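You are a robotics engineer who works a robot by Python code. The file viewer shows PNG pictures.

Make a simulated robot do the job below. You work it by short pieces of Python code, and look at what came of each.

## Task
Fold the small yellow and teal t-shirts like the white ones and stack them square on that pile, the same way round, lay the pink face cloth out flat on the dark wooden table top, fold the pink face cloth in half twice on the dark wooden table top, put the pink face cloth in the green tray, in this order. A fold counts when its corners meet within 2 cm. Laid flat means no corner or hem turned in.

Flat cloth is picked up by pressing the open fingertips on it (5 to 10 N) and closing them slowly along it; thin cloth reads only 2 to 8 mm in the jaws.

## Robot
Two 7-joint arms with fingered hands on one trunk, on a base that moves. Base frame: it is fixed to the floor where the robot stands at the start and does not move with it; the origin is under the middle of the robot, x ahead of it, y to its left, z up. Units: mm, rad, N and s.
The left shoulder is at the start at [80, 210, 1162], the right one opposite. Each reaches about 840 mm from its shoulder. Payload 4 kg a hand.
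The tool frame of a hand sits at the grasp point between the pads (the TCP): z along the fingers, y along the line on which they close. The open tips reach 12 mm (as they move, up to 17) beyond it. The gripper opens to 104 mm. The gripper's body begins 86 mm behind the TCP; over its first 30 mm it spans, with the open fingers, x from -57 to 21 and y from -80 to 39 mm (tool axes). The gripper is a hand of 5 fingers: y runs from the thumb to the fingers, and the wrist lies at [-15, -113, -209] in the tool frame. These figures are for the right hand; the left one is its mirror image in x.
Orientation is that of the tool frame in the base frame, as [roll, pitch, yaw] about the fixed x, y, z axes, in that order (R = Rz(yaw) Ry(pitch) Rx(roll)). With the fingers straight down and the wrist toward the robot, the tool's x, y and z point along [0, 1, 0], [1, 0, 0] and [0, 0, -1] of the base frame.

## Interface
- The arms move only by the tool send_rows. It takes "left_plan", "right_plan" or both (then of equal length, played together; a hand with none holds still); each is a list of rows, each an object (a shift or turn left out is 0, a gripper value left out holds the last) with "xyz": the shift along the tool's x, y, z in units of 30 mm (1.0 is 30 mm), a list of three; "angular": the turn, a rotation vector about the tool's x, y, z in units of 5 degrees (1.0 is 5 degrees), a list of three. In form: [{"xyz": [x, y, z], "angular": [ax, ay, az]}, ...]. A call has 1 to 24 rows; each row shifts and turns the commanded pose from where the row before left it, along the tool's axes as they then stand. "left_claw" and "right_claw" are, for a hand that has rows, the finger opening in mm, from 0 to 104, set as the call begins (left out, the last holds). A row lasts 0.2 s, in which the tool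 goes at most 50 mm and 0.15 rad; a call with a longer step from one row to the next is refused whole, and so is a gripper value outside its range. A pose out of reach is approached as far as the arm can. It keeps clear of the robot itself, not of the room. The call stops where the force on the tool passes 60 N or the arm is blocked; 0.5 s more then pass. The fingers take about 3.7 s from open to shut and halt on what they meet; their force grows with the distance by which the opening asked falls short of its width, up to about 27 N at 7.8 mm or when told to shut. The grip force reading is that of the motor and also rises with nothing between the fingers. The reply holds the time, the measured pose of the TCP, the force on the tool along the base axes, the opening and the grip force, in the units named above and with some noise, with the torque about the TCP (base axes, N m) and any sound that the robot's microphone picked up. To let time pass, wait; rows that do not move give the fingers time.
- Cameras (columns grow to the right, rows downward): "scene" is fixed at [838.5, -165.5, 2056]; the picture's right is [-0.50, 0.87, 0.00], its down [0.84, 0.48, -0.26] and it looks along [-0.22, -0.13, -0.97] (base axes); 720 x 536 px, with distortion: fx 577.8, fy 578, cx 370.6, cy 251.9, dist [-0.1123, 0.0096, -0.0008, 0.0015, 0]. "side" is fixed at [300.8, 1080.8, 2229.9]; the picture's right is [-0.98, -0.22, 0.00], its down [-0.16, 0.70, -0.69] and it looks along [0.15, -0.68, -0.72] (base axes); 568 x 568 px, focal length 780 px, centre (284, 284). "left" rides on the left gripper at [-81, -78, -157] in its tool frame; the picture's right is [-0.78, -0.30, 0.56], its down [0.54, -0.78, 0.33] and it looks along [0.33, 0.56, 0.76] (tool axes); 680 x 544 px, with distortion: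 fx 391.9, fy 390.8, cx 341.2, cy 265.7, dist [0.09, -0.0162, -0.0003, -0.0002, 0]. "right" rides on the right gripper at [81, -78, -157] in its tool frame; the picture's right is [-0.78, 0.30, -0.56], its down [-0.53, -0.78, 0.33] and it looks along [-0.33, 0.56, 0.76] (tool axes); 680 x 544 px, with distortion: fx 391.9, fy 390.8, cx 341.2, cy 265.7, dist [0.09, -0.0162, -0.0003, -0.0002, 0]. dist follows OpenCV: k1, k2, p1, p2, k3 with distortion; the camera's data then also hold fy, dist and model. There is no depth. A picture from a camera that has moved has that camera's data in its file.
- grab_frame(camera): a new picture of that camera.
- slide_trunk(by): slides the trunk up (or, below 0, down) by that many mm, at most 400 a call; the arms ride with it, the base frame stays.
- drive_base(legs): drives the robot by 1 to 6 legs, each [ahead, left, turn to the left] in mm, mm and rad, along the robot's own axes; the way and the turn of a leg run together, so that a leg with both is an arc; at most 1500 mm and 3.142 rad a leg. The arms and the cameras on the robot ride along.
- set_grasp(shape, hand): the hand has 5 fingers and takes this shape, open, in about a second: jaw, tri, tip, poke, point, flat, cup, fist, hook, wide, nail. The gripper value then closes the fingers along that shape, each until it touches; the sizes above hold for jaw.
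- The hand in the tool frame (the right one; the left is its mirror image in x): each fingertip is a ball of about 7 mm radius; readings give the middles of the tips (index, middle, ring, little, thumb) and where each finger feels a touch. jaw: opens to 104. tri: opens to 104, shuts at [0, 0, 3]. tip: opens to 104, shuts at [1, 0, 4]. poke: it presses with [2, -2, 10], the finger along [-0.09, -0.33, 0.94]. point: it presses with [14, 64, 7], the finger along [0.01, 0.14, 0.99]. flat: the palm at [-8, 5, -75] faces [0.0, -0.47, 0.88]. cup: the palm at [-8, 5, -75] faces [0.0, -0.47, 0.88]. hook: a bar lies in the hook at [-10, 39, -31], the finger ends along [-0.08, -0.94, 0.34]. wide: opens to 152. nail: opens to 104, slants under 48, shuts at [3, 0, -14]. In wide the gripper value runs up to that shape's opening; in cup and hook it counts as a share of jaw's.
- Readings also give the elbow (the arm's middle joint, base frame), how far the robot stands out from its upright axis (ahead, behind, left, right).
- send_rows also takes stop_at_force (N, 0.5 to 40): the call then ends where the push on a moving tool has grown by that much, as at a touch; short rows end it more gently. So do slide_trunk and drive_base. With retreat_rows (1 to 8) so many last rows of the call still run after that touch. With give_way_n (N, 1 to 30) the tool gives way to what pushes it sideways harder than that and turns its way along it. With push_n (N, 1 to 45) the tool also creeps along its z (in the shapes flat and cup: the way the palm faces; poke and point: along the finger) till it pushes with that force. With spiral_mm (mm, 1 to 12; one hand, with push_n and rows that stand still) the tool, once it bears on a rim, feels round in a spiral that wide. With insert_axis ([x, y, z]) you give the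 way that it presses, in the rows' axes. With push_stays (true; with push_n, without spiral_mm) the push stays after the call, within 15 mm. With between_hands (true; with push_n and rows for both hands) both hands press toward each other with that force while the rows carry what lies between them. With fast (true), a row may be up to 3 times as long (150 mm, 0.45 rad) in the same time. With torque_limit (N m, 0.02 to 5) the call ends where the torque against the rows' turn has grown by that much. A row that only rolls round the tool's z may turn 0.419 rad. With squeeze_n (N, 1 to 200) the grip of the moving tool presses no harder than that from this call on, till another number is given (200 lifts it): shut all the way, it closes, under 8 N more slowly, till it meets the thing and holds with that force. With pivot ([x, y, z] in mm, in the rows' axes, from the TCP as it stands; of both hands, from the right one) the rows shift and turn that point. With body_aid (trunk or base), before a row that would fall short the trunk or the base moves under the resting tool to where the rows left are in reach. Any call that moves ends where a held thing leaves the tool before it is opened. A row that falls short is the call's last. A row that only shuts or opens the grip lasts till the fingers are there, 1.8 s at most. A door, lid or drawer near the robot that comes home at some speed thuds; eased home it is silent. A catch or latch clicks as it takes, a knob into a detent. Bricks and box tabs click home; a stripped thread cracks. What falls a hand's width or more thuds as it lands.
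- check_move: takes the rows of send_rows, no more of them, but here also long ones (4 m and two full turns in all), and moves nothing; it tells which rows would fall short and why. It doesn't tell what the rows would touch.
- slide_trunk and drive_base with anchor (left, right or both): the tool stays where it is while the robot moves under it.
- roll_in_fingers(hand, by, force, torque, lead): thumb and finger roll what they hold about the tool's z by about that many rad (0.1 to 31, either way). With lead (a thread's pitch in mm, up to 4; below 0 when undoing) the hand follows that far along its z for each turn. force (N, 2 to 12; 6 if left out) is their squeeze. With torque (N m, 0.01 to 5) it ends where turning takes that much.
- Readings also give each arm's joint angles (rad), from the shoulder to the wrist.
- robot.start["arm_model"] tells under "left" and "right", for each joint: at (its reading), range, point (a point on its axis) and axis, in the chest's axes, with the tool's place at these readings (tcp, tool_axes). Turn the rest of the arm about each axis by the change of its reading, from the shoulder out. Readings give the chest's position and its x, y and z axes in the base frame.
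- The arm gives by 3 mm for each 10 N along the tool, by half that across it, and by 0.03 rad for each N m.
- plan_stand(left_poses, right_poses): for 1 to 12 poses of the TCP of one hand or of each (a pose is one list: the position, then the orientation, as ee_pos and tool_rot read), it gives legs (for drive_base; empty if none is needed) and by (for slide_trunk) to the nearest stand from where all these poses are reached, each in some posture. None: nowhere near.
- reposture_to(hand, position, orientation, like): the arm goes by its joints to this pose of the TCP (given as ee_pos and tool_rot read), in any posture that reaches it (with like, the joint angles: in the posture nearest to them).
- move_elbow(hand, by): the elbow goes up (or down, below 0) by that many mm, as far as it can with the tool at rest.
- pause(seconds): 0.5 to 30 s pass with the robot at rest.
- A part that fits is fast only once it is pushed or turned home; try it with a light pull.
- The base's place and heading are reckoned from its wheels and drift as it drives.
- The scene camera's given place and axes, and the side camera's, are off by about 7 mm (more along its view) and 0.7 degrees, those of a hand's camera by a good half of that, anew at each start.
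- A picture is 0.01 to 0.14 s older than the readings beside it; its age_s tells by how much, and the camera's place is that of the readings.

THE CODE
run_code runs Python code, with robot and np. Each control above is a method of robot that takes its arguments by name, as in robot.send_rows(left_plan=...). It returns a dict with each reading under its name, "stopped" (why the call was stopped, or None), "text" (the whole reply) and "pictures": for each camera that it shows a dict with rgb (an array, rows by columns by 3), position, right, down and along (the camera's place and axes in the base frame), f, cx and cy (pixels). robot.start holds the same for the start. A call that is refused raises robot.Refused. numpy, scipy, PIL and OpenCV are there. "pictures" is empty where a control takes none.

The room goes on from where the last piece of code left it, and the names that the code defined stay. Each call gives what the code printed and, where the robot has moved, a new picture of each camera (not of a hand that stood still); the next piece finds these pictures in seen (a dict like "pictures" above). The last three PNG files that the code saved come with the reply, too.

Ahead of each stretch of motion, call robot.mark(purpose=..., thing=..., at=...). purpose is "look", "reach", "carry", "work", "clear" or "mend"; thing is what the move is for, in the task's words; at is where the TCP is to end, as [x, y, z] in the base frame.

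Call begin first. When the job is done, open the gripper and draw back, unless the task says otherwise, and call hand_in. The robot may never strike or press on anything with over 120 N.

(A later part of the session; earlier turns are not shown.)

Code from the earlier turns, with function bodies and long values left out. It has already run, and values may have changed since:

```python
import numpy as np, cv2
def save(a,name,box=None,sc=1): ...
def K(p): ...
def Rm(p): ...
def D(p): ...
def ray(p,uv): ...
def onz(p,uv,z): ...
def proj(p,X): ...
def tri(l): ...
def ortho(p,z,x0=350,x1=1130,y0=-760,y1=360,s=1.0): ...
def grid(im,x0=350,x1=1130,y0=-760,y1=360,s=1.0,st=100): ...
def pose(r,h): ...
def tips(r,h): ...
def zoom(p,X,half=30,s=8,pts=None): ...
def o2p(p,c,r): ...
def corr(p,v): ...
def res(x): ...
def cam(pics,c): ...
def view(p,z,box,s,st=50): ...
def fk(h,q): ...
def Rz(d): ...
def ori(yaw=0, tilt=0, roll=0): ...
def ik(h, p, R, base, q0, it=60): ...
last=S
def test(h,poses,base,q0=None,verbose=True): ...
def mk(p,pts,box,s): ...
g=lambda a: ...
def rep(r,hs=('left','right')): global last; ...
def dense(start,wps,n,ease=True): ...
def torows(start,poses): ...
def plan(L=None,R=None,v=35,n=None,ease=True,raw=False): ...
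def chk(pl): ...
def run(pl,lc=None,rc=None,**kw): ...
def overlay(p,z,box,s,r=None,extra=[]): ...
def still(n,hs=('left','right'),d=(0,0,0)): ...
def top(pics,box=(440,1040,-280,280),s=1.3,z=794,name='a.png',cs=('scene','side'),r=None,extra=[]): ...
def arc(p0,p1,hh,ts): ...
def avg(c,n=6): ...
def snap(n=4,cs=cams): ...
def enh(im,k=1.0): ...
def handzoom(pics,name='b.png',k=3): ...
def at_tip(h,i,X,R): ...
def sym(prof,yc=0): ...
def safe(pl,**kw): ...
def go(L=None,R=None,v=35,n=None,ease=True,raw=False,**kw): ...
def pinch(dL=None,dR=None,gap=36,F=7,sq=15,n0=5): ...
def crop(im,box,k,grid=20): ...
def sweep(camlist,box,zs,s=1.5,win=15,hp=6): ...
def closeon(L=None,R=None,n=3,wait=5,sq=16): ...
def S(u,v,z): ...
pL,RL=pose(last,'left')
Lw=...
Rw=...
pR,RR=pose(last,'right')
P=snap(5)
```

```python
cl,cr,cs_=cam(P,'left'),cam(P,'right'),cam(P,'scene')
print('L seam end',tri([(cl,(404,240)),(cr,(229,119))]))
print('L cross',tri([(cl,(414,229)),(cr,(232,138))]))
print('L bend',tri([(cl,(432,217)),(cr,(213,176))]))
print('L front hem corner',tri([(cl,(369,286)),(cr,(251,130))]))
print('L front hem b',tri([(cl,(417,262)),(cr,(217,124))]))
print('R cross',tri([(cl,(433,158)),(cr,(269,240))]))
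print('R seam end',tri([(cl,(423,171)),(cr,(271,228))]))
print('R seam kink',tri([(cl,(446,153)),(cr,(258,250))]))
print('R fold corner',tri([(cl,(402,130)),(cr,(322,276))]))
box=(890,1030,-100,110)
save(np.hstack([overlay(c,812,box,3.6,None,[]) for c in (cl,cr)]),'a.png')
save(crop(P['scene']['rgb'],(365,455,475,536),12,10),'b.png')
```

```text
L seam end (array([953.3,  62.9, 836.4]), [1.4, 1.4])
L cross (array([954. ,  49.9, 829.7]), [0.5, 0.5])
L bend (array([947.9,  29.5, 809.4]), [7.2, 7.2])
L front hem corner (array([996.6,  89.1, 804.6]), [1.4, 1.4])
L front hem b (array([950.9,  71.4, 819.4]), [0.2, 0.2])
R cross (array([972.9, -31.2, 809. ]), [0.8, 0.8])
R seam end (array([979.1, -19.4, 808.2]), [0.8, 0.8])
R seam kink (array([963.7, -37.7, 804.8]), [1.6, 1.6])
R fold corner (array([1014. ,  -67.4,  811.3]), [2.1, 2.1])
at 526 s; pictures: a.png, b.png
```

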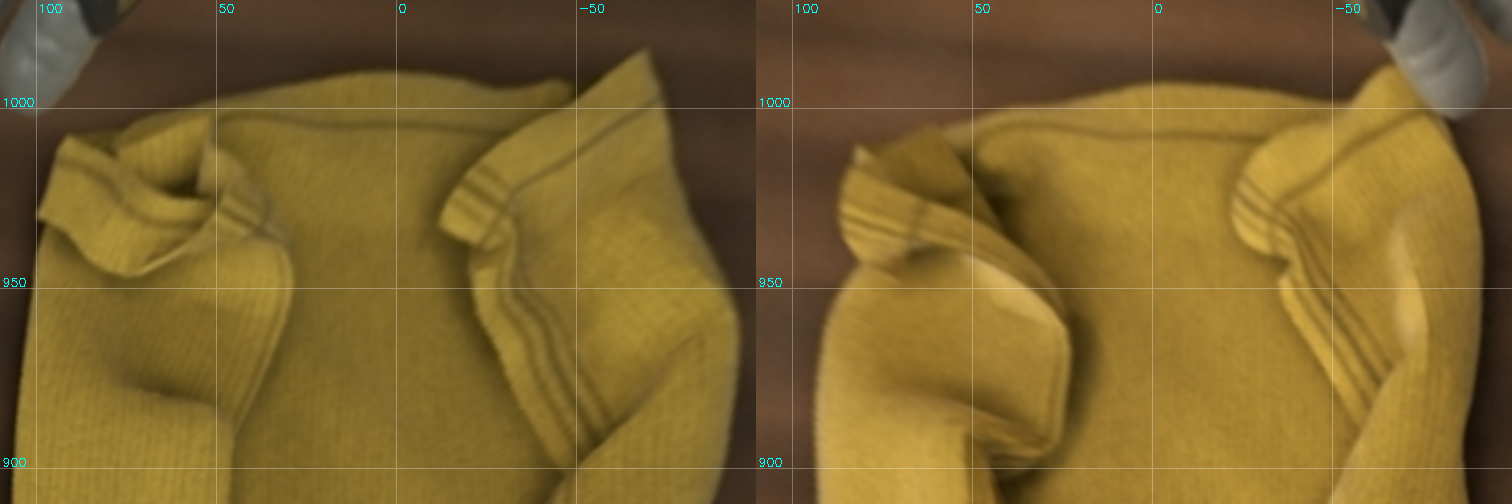

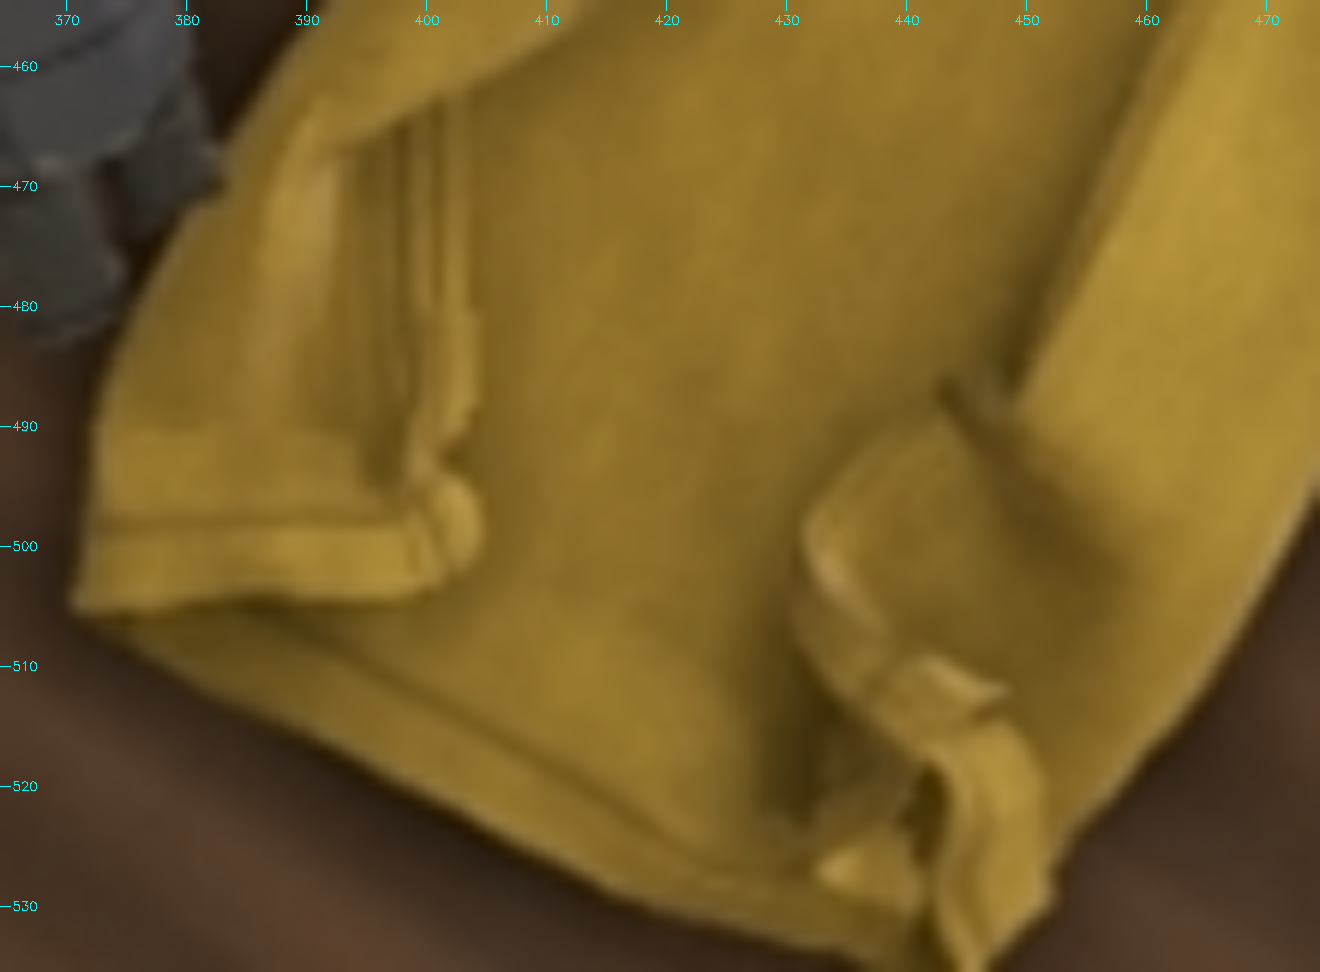

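```python
robot.mark(purpose='mend',thing='yellow t-shirt, curled left hem corner',at=[953,56,829])
go([([945,80,880],ori(-15,3)),([952,57,855],ori(0,0)),([952,56,829],ori(0,0))],None,v=25,lc=28)
P=snap(3,('left','right'))
print(tips(last,'left').round(0))
save(np.hstack([crop(P['left']['rgb'],(270,220,520,460),3),crop(P['right']['rgb'],(130,20,380,260),3)]),'a.png')
```

```text
t 528.4 stopped None base [334.5, -71.9, 0.008] chest 1270.5
  l [951.6, 55.7, 829.0] [-180.    0.   90.] F [0.5, 0.5, 0.2] gap 27.9 gf 0.1 el [548.0, 146.0, 1000.0]
  >> left joints allow a turn about the tool's z of: [1.571, -1.396]
[[973.  49. 825.]
 [973.  66. 825.]
 [973.  83. 829.]
 [975.  97. 841.]
 [930.  56. 826.]]
at 528 s; pictures: scene, left, side, a.png
```

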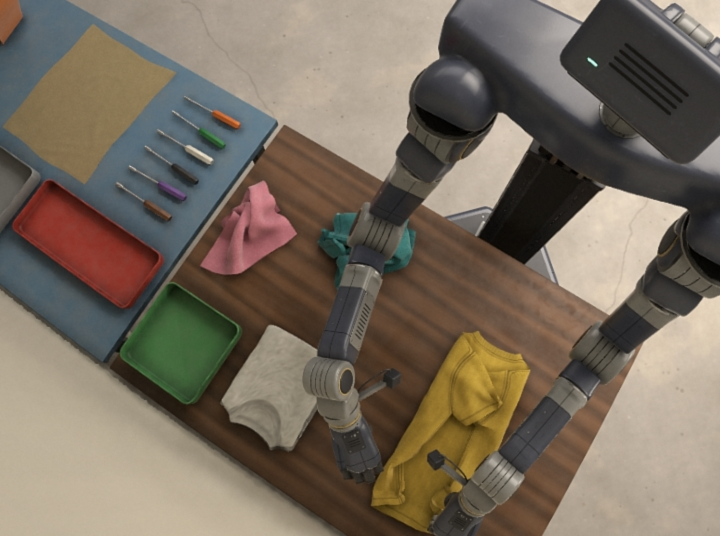

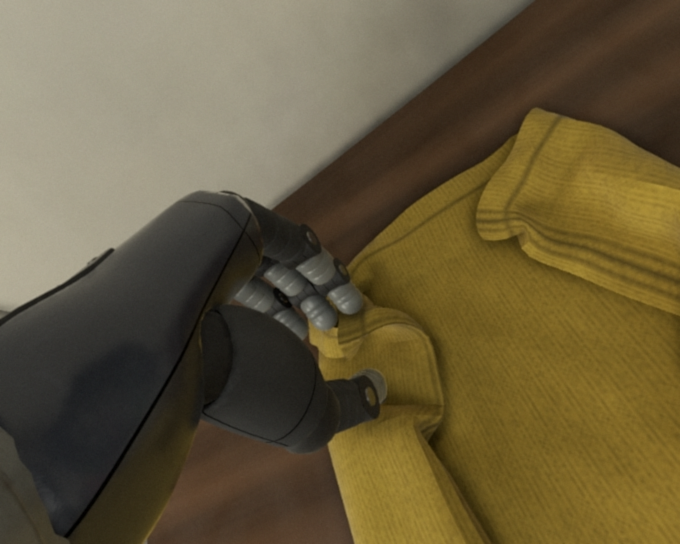

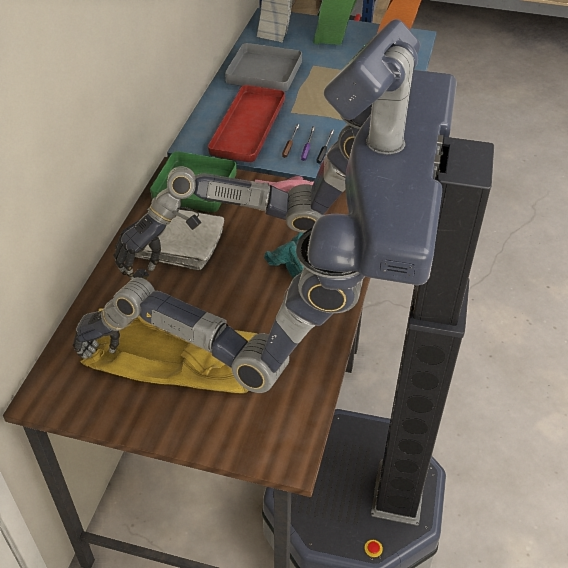

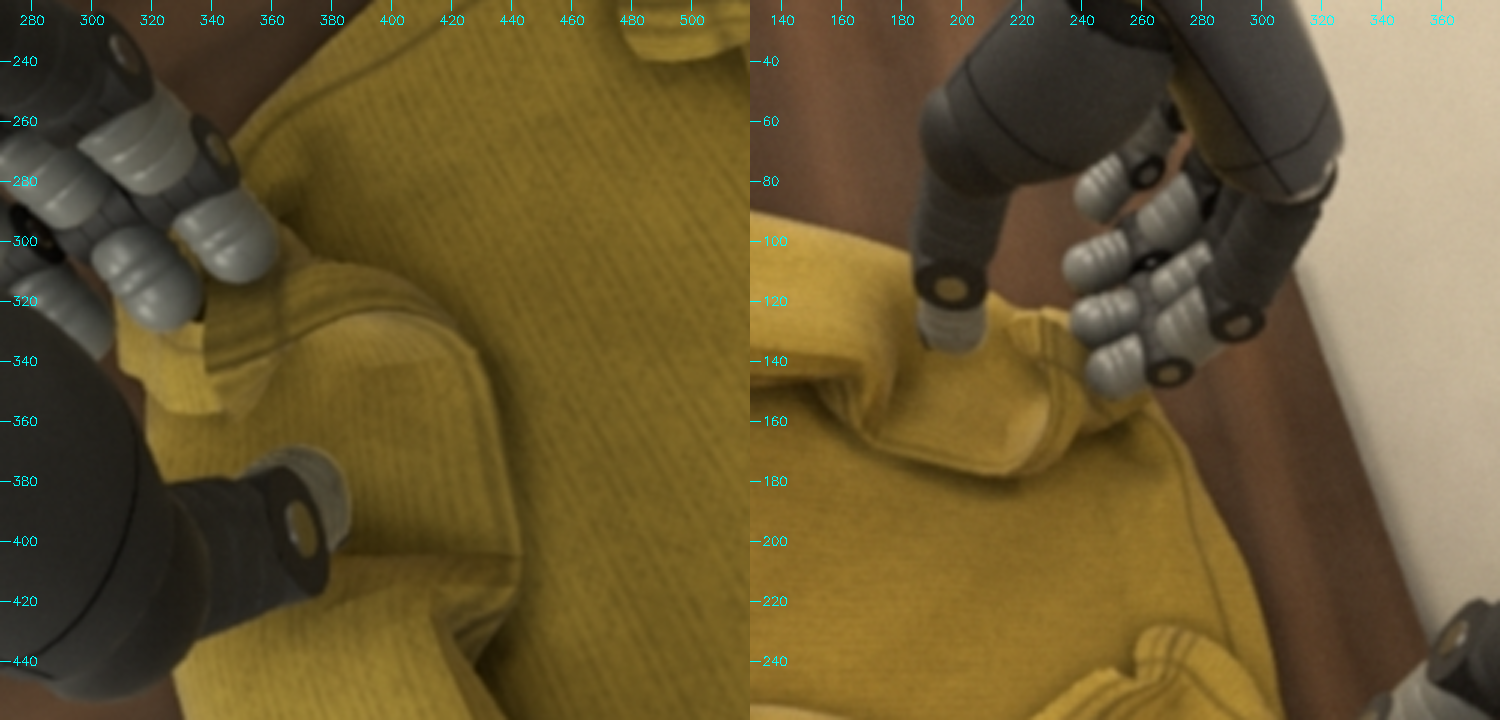

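```python
robot.mark(purpose='mend',thing='yellow t-shirt, curled left hem corner',at=[990,24,818])
closeon(L=(1,0,-3),n=2,wait=4,sq=16)
go([([965,45,834],ori(-18,0)),([982,30,828],ori(-40,2)),([990,24,818],ori(-50,3))],None,v=15)
P=snap(4)
top(P,box=(540,1060,-200,200),s=1.7,z=804,r=last,cs=('scene',))
save(np.hstack([crop(P['left']['rgb'],(270,200,620,540),2.2),crop(P['right']['rgb'],(30,20,380,360),2.2)]),'b.png')
```

```text
t 530.1 stopped None base [334.5, -71.9, 0.008] chest 1270.5
  l [952.6, 55.6, 826.1] [-180.    0.   90.] F [-0.2, 0.9, 1.2] gap 0.0 gf 16.0 el [548.0, 145.0, 1000.0]
  >> left_mean force: [-0.31, 1.03, 1.1] | right_mean force: [0.09, 0.18, 1.09] | left joints allow a turn about the tool's z of: [1.571, -1.396]
left tips y [7.2, -1.1, 2.3, 1.4, -6.8]
t 532.6 stopped None base [334.5, -71.9, 0.008] chest 1270.5
  l [990.4, 23.7, 818.3] [177.  -0.  40.] F [0.4, 0.3, -0.4] gap 0.0 gf 15.7 el [621.0, 161.0, 1051.0]
  >> left joints allow a turn about the tool's z of: [0.349, -1.92]
at 533 s; pictures: scene, left, side, a.png, b.png
```

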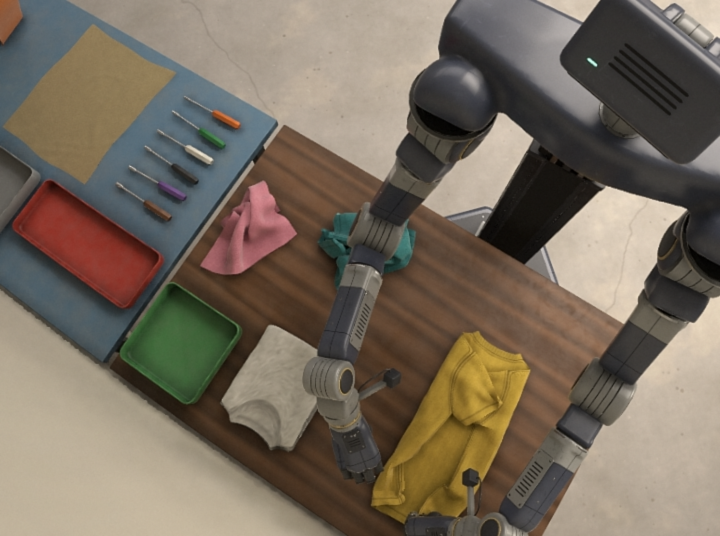

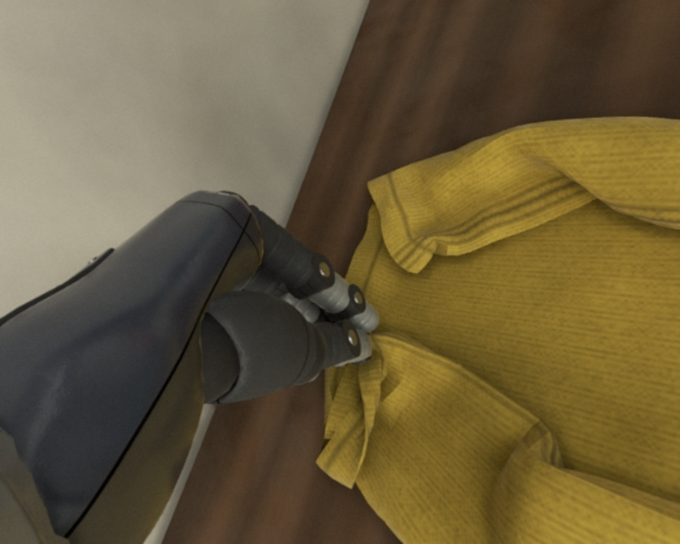

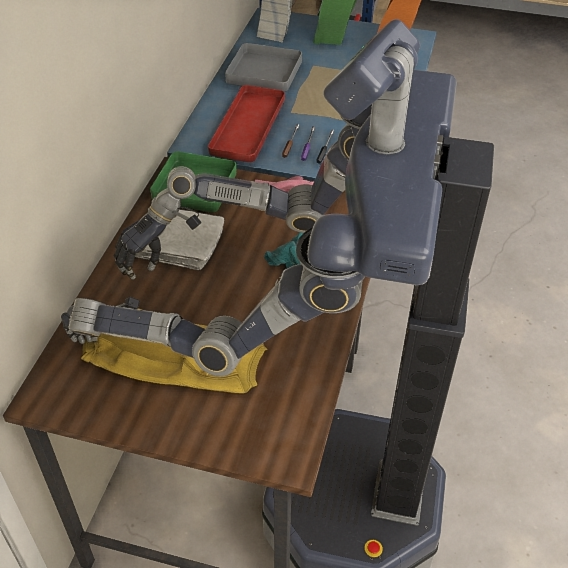

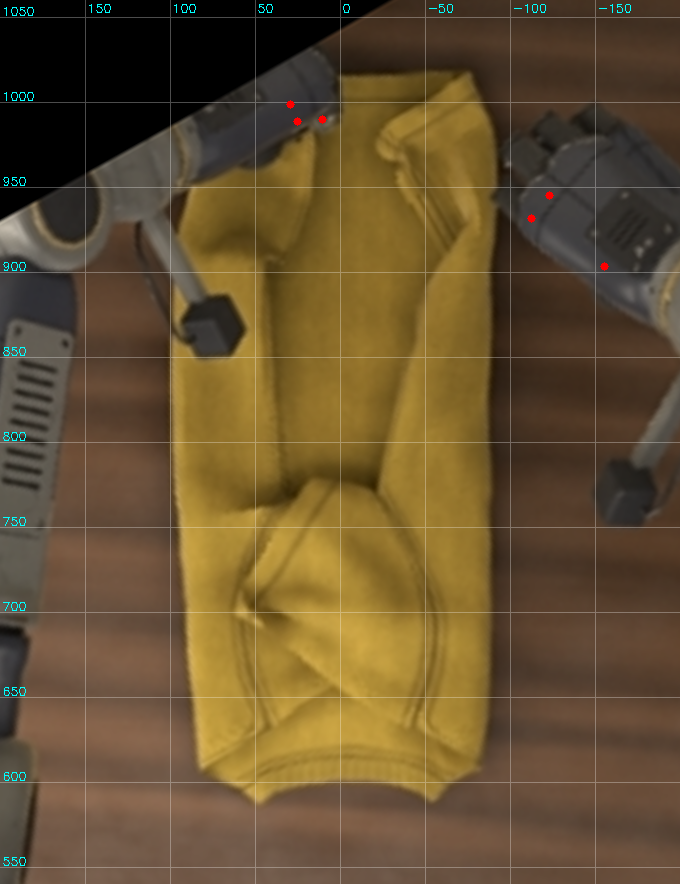

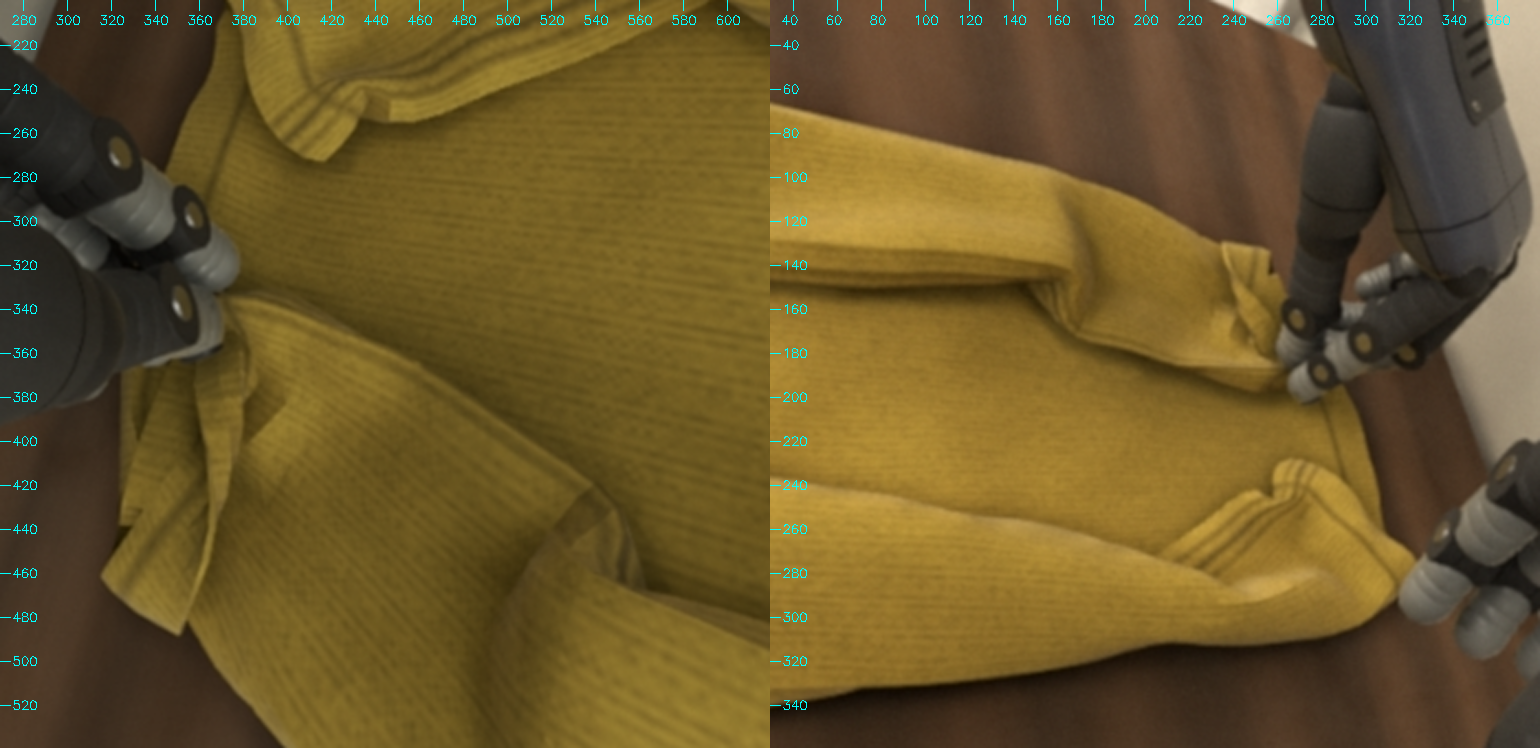

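```python
robot.mark(purpose='mend',thing='yellow t-shirt, curled left hem corner',at=[1006,27,815])
go([([1000,26,818],ori(-46,3)),([1006,27,815],ori(-42,3))],None,v=8)
run(still(4,('left',)),lc=38)
robot.mark(purpose='clear',thing='yellow t-shirt hem',at=[760,150,900])
pL,RL=pose(last,'left')
go([(pL+[-2,2,45],None),([900,100,900],ori(-45,6)),([740,160,900],ori(-50,8))],[([900,-140,900],ori(50,8)),([830,-150,900],ori(50,8)),([740,-160,900],ori(50,8))],v=40)
P=snap(5)
top(P,box=(540,1060,-200,200),s=1.7,z=804,r=last)
```

```text
t 533.6 stopped None base [334.5, -71.9, 0.008] chest 1270.5
  l [1006.1, 27.2, 814.1] [177.  -0.  48.] F [-1.9, -0.2, -0.2] gap 0.0 gf 16.4 el [623.0, 157.0, 1053.0]
  >> left joints allow a turn about the tool's z of: [0.349, -1.745]
t 535.7 stopped None base [334.5, -71.9, 0.008] chest 1270.5
  l [1005.9, 26.9, 814.5] [177.  -0.  48.] F [-1.3, 0.2, -0.2] gap 38.1 gf 0.0 el [623.0, 157.0, 1052.0]
  >> left_mean force: [-1.47, 0.19, -0.11] | right_mean force: [-0.41, 0.53, 0.43] | left joints allow a turn about the tool's z of: [0.349, -1.745]
t 539.1 stopped None base [334.5, -71.9, 0.008] chest 1271.4
  l [739.3, 161.0, 900.5] [172.   0.  40.] F [-0.1, -0.1, -0.5] gap 38.1 gf 0.0 el [418.0, 145.0, 971.0]
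  r [740.2, -160.1, 899.2] [172.  -0. 140.] F [1.6, 1.7, -0.1] gap 37.8 gf 0.1 el [382.0, -271.0, 973.0]
  >> left joints allow a turn about the tool's z of: [3.142, -2.269] | right joints allow a turn about the tool's z of: [1.92, -3.491]
at 539 s; pictures: scene, right, left, side, a.png
```

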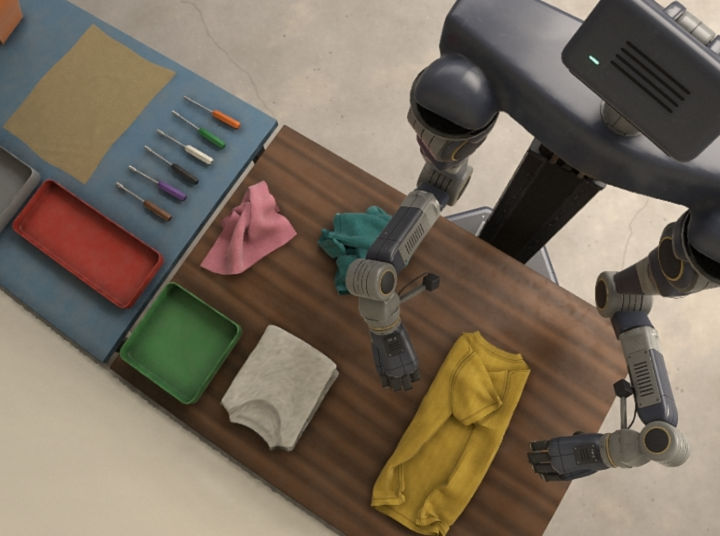

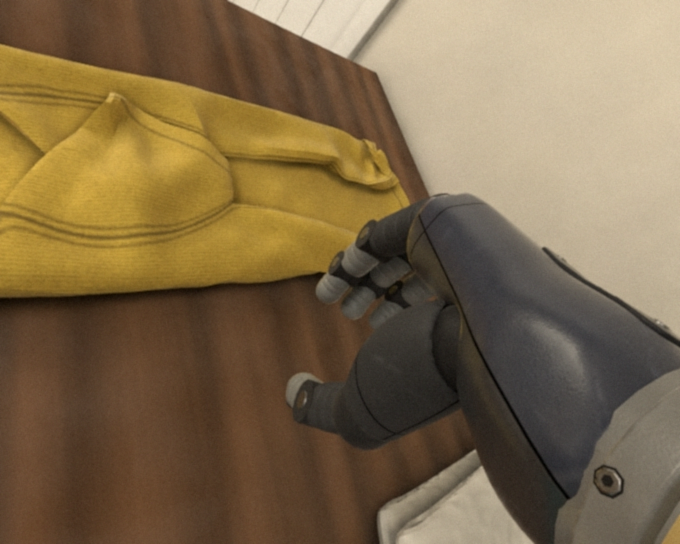

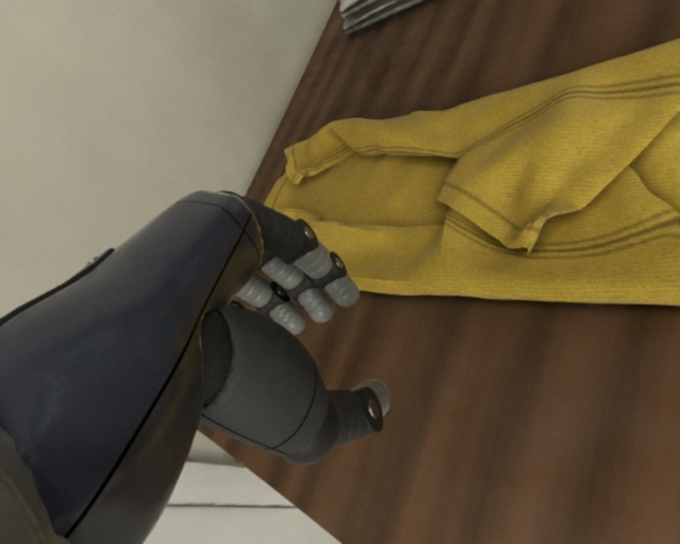

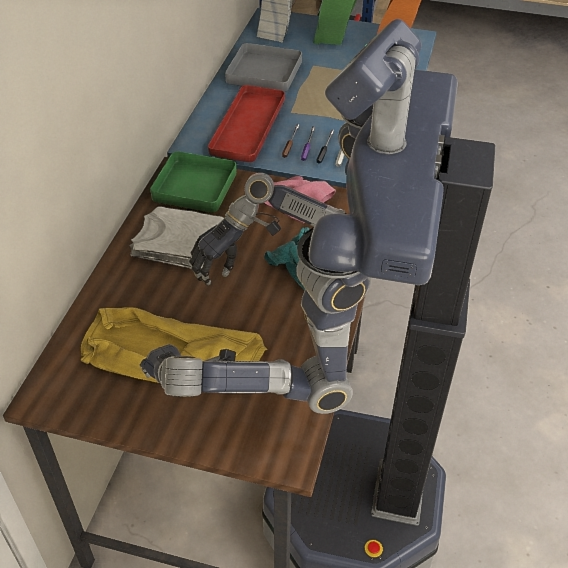

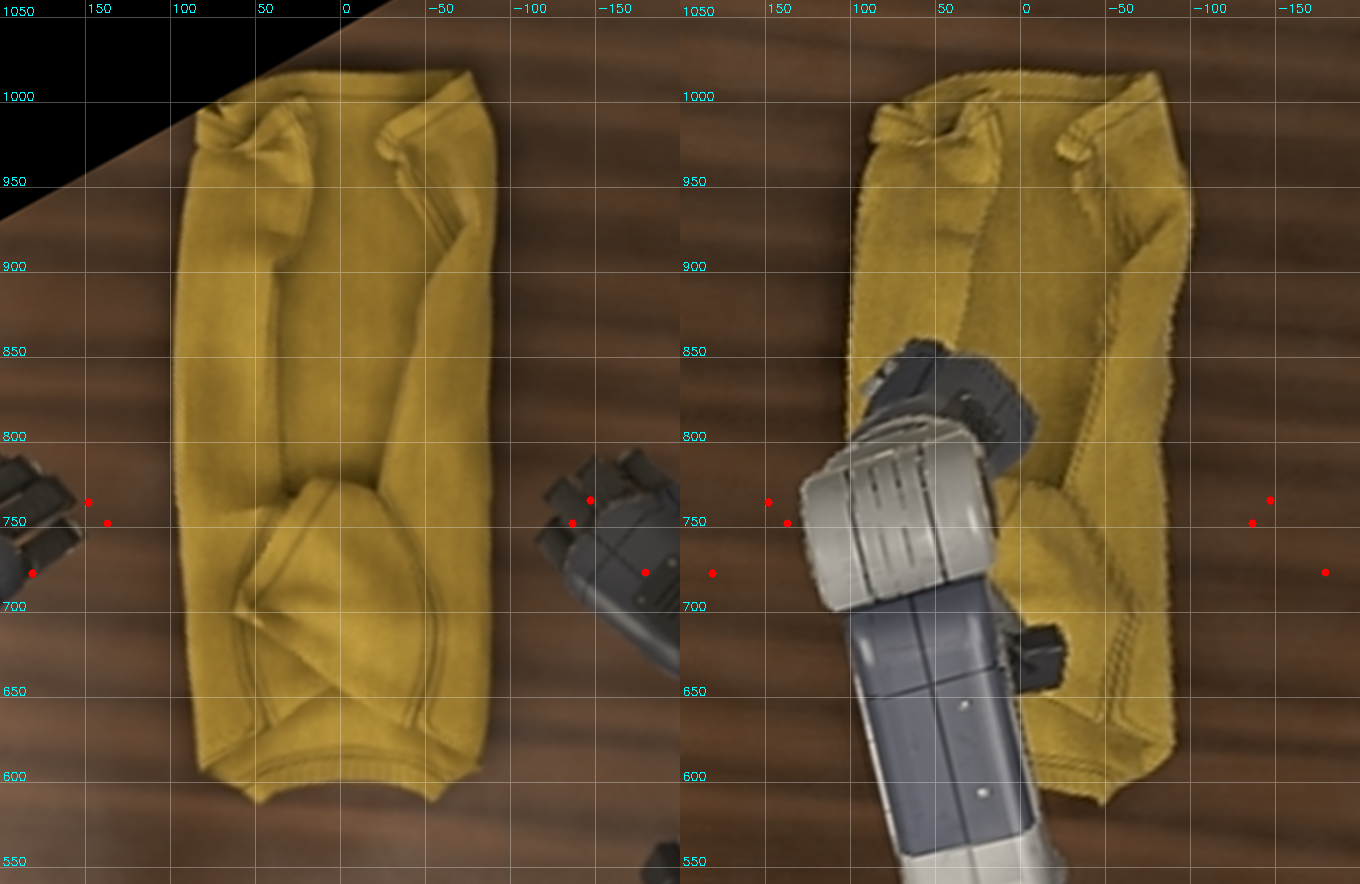

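```python
for yw,t in ((40,10),(45,8),(50,8)):
    prof=[(640,100,870,yw,t),(617,76,830,yw,t),(617,76,806,yw,t)]
    L_,R_=sym(prof,yc=0); print(yw,t); chk(plan(L_,R_,v=30))
save(crop(P['scene']['rgb'],(440,320,545,400),12,10),'a.png')
```

```text
40 10
check 9 rows: every row is in reach
left fingertips at the last pose, as now bent (base frame): [[634.0, 54.0, 806.0], [644.0, 67.0, 806.0], [656.0, 80.0, 810.0], [665.0, 91.0, 822.0], [597.0, 92.0, 798.0]]
right fingertips at the last pose, as now bent (base frame): [[633.0, -54.0, 806.0], [644.0, -67.0, 806.0], [655.0, -80.0, 811.0], [663.0, -92.0, 824.0], [597.0, -92.0, 798.0]]
45 8
check 9 rows: every row is in reach
left fingertips at the last pose, as now bent (base frame): [[631.0, 53.0, 805.0], [644.0, 65.0, 805.0], [656.0, 76.0, 809.0], [667.0, 87.0, 822.0], [599.0, 94.0, 799.0]]
right fingertips at the last pose, as now bent (base frame): [[631.0, -53.0, 805.0], [643.0, -65.0, 805.0], [655.0, -77.0, 810.0], [665.0, -88.0, 823.0], [598.0, -94.0, 799.0]]
50 8
check 9 rows: every row is in reach
left fingertips at the last pose, as now bent (base frame): [[630.0, 52.0, 805.0], [643.0, 63.0, 805.0], [656.0, 73.0, 809.0], [668.0, 82.0, 822.0], [600.0, 96.0, 799.0]]
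right fingertips at the last pose, as now bent (base frame): [[629.0, -52.0, 805.0], [642.0, -63.0, 805.0], [655.0, -73.0, 810.0], [666.0, -84.0, 823.0], [600.0, -96.0, 799.0]]
at 539 s; pictures: scene, side, a.png
```

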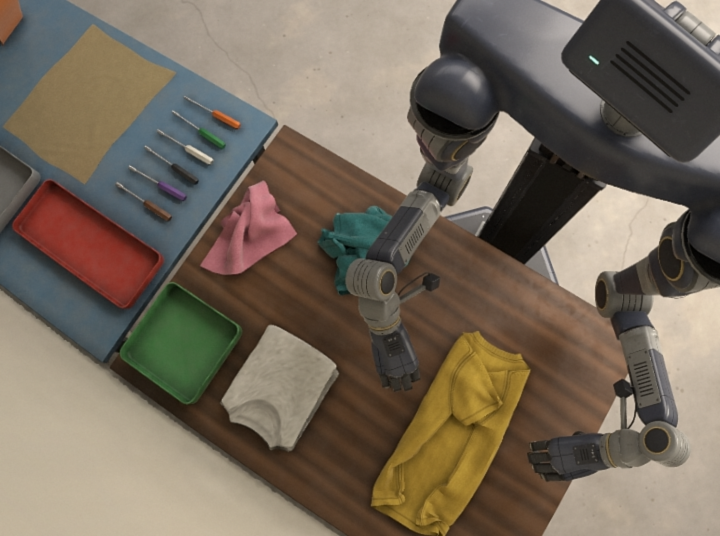

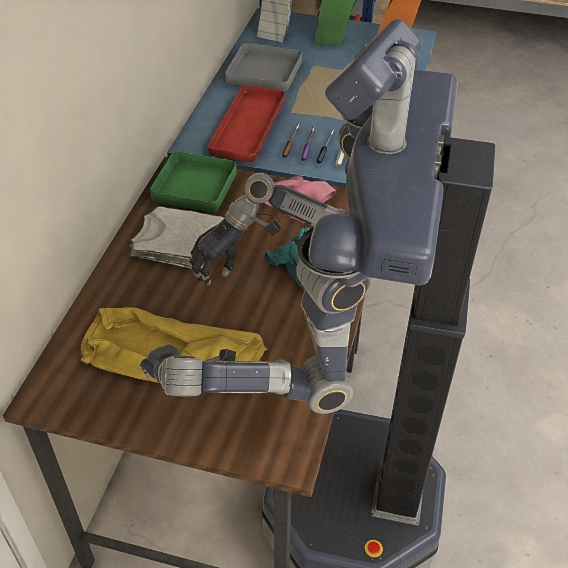

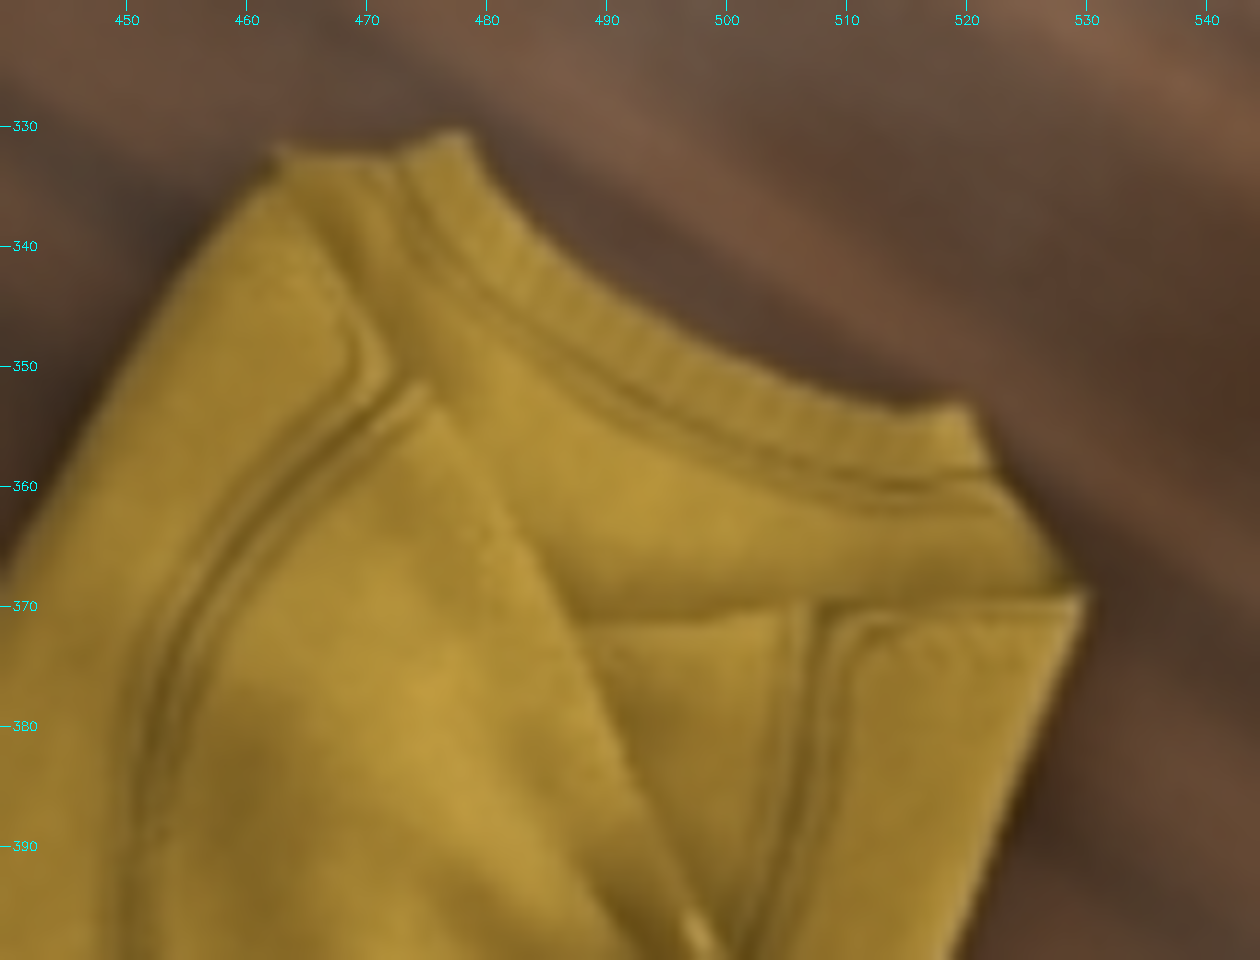

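```python
robot.mark(purpose='reach',thing='yellow t-shirt shoulder corners',at=[618,76,832])
L_,R_=sym([(655,110,875,44,9),(618,76,832,40,10)],yc=0)
go(L_,R_,v=28)
P=snap(4)
top(P,box=(570,690,-120,120),s=3.2,z=800,r=last,cs=('left','right'))
save(np.hstack([crop(P['left']['rgb'],(270,220,520,460),3),crop(P['right']['rgb'],(160,220,410,460),3)]),'b.png')
```

```text
t 542.4 stopped None base [334.5, -71.9, 0.008] chest 1271.0
  l [618.0, 75.3, 832.0] [170.   0.  50.] F [0.4, 0.5, -0.4] gap 38.1 gf 0.0 el [235.0, 71.0, 1041.0]
  r [617.4, -75.8, 832.0] [170.   1. 130.] F [-0.3, 0.7, 0.0] gap 37.8 gf 0.1 el [217.0, -220.0, 1057.0]
  >> left joints allow a turn about the tool's z of: [1.396, 0.0] | right joints allow a turn about the tool's z of: [0.0, -5.061]
at 542 s; pictures: scene, right, left, side, a.png, b.png
```

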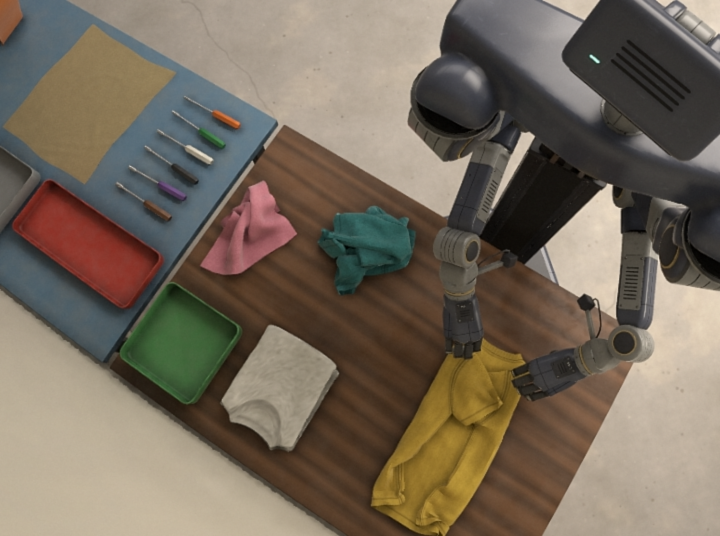

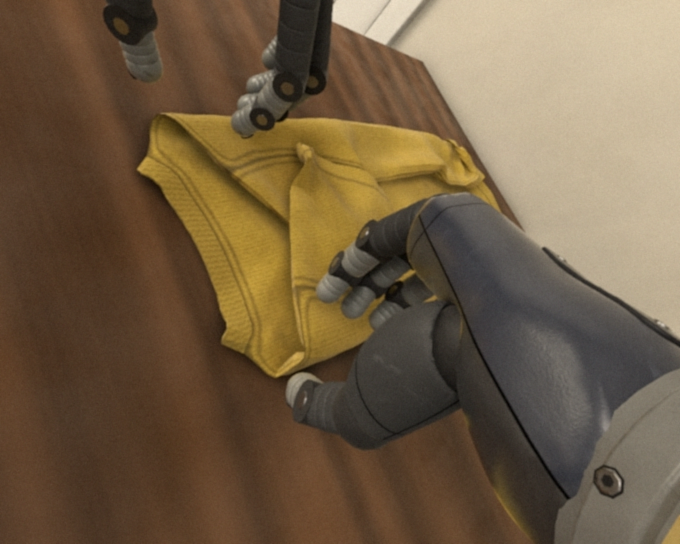

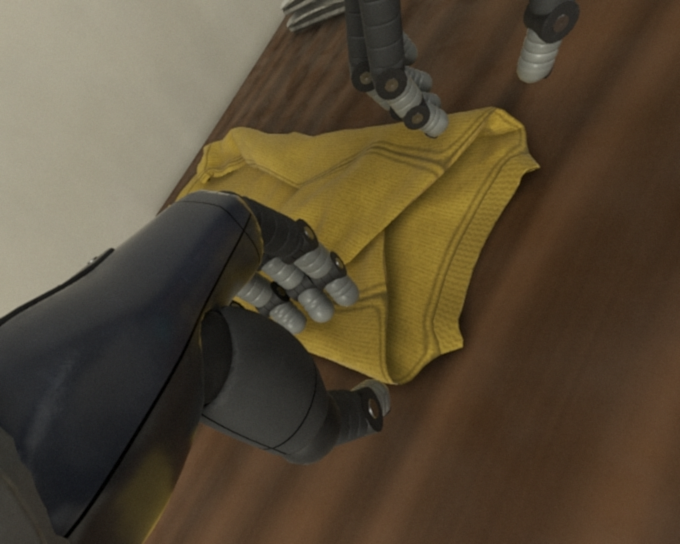

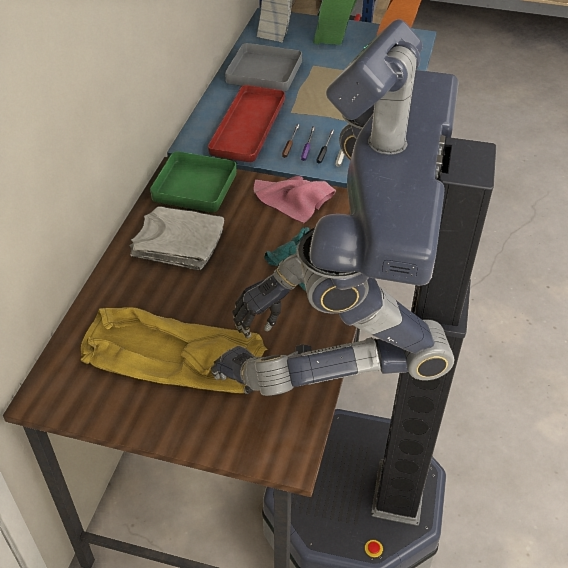

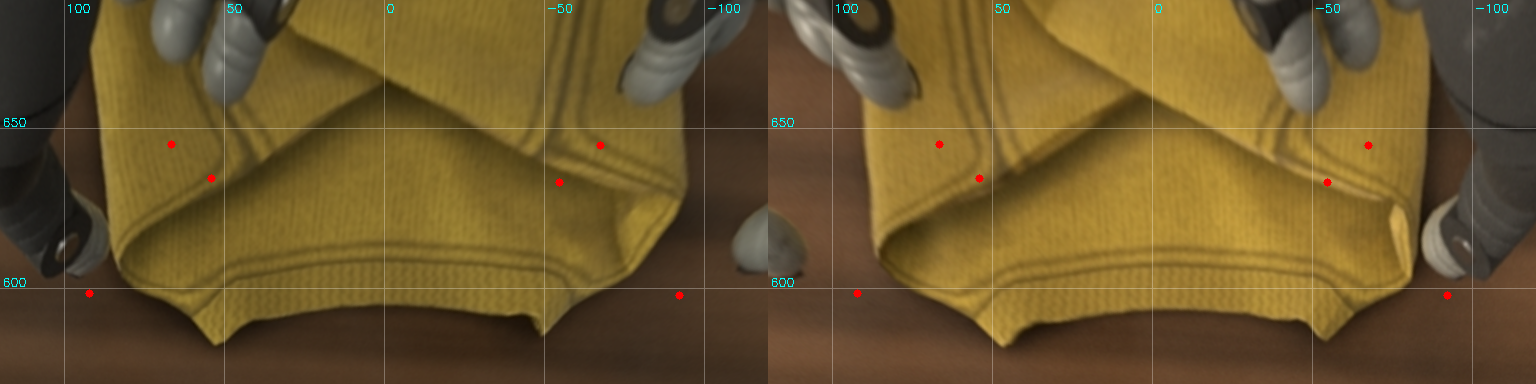

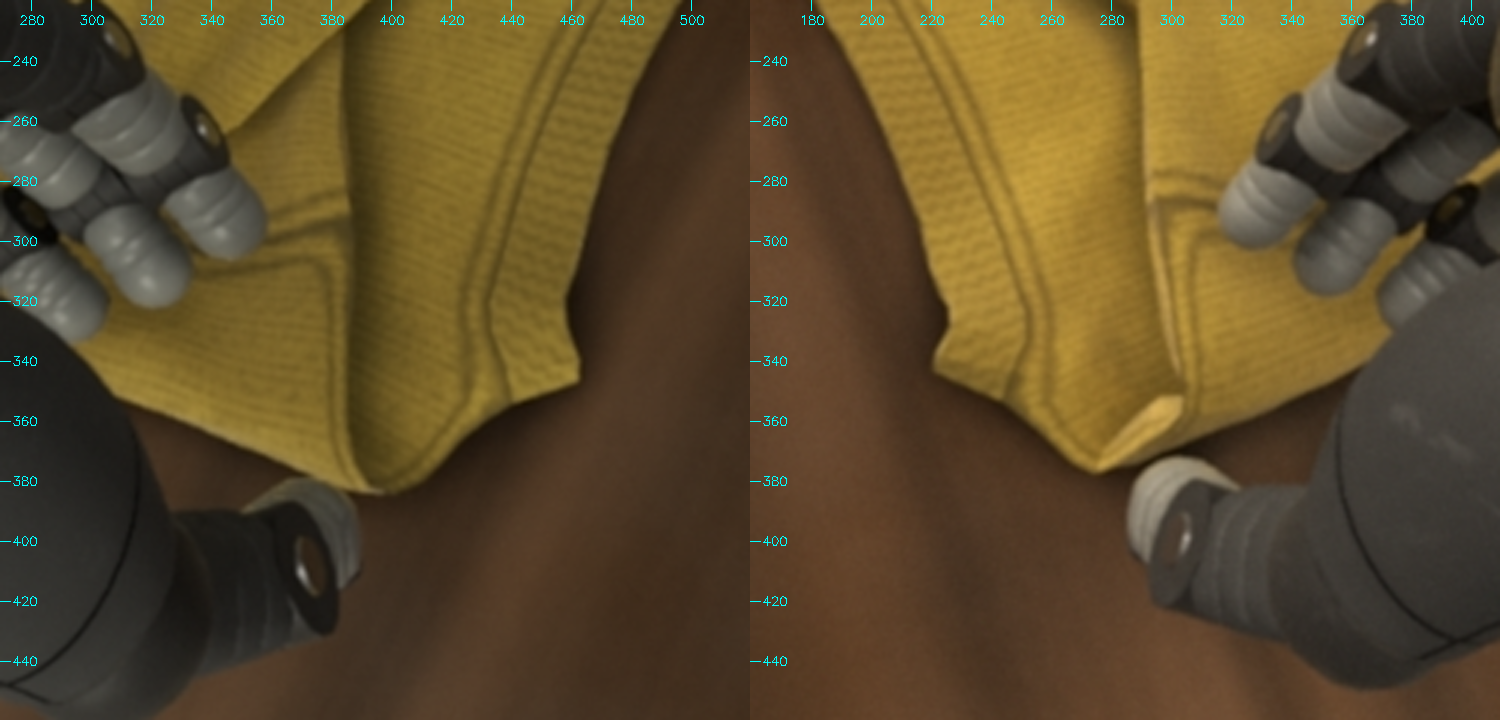

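```python
robot.mark(purpose='reach',thing='yellow t-shirt shoulder corners',at=[622,78,807])
go([([622,78,811],ori(-40,10))],[([621,-77,811],ori(40,10))],v=14)
pinch(dL=5,dR=5,gap=38,F=6,sq=20,n0=4)
robot.mark(purpose='work',thing='yellow t-shirt, fold in half',at=[650,74,865])
go([([632,75,835],ori(-40,10)),([650,74,868],ori(-40,10))],[([631,-74,835],ori(40,10)),([650,-74,868],ori(40,10))],v=20)
P=snap(4)
print(last['left_fingertips'],last['right_fingertips'])
save(np.hstack([crop(P['left']['rgb'],(270,60,600,460),2.2),crop(P['right']['rgb'],(80,60,410,460),2.2)]),'b.png')
```

```text
t 543.3 stopped None base [334.5, -71.9, 0.008] chest 1271.0
  l [622.5, 78.0, 810.4] [170.   0.  50.] F [-0.1, 0.5, 0.6] gap 38.1 gf 0.1 el [241.0, 74.0, 1036.0]
  r [620.8, -77.5, 810.8] [170.  -0. 130.] F [-0.2, 0.3, -0.2] gap 37.8 gf 0.0 el [224.0, -227.0, 1049.0]
  >> left joints allow a turn about the tool's z of: [1.571, 0.0] | right joints allow a turn about the tool's z of: [0.0, -5.061]
t 544.6 stopped None base [334.4, -71.9, 0.008] chest 1271.2
  l [622.8, 77.6, 806.8] [170.  -0.  50.] F [-0.2, 1.4, 5.5] gap 38.4 gf 0.1 el [243.0, 75.0, 1035.0]
  r [621.3, -76.9, 806.6] [170.  -1. 130.] F [-2.4, 0.4, 6.7] gap 38.4 gf 0.0 el [226.0, -227.0, 1047.0]
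  >> left_mean force: [-0.07, 0.92, 2.6] | left_touch: [-, -, -, -, [-2.5, -31.2, 11.6]] | right_mean force: [-1.33, -0.21, 3.27] | right_touch: [-, -, -, -, [3.5, -30.7, 12.2]] | left joints allow a turn about the tool's z of: [1.571, 0.0] | right joints allow a turn about the tool's z of: [0.0, -5.061]
t 548.8 stopped None base [334.5, -71.9, 0.008] chest 1271.1
  l [627.6, 74.2, 804.4] [170.  -0.  50.] F [-0.6, 1.7, 6.0] gap 0.0 gf 20.0 el [245.0, 77.0, 1033.0]
  r [625.7, -73.1, 805.0] [170.  -0. 130.] F [-1.5, 2.0, 5.2] gap 0.0 gf 19.8 el [229.0, -228.0, 1044.0]
  >> left_mean force: [-1.4, 1.62, 4.8] | right_mean force: [-1.53, 1.74, 5.29] | right_touch: [-, -, -, -, [2.7, -15.8, 13.3]] | left joints allow a turn about the tool's z of: [1.571, 0.0] | right joints allow a turn about the tool's z of: [0.0, -5.061]
left tips y [5.3, -1.2, -0.6, 0.5, -6.5]
right tips y [4.6, 3.0, 0.3, 1.9, -10.4]
t 550.2 stopped None base [334.5, -71.9, 0.008] chest 1271.0
  l [650.0, 74.1, 864.9] [170.   0.  50.] F [-1.3, -0.3, -1.3] gap 0.0 gf 20.6 el [262.0, 86.0, 1019.0]
  r [650.4, -73.9, 864.3] [170.   0. 130.] F [-0.9, 0.2, 0.5] gap 0.0 gf 19.9 el [249.0, -218.0, 1031.0]
  >> left joints allow a turn about the tool's z of: [1.222, -0.175] | right joints allow a turn about the tool's z of: [0.0, -4.887]
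[[-9.5, 5.3, 4.9], [11.2, -3.1, 2.2], [27.5, -0.6, -0.3], [42.9, 0.5, -11.5], [0.9, -5.1, 2.9]] [[4.7, 4.6, 3.6], [-12.9, 3.0, 5.9], [-27.8, 0.3, 0.5], [-42.7, 1.9, -11.7], [0.2, -10.4, 4.6]]
at 552 s; pictures: scene, right, left, side, b.png
```

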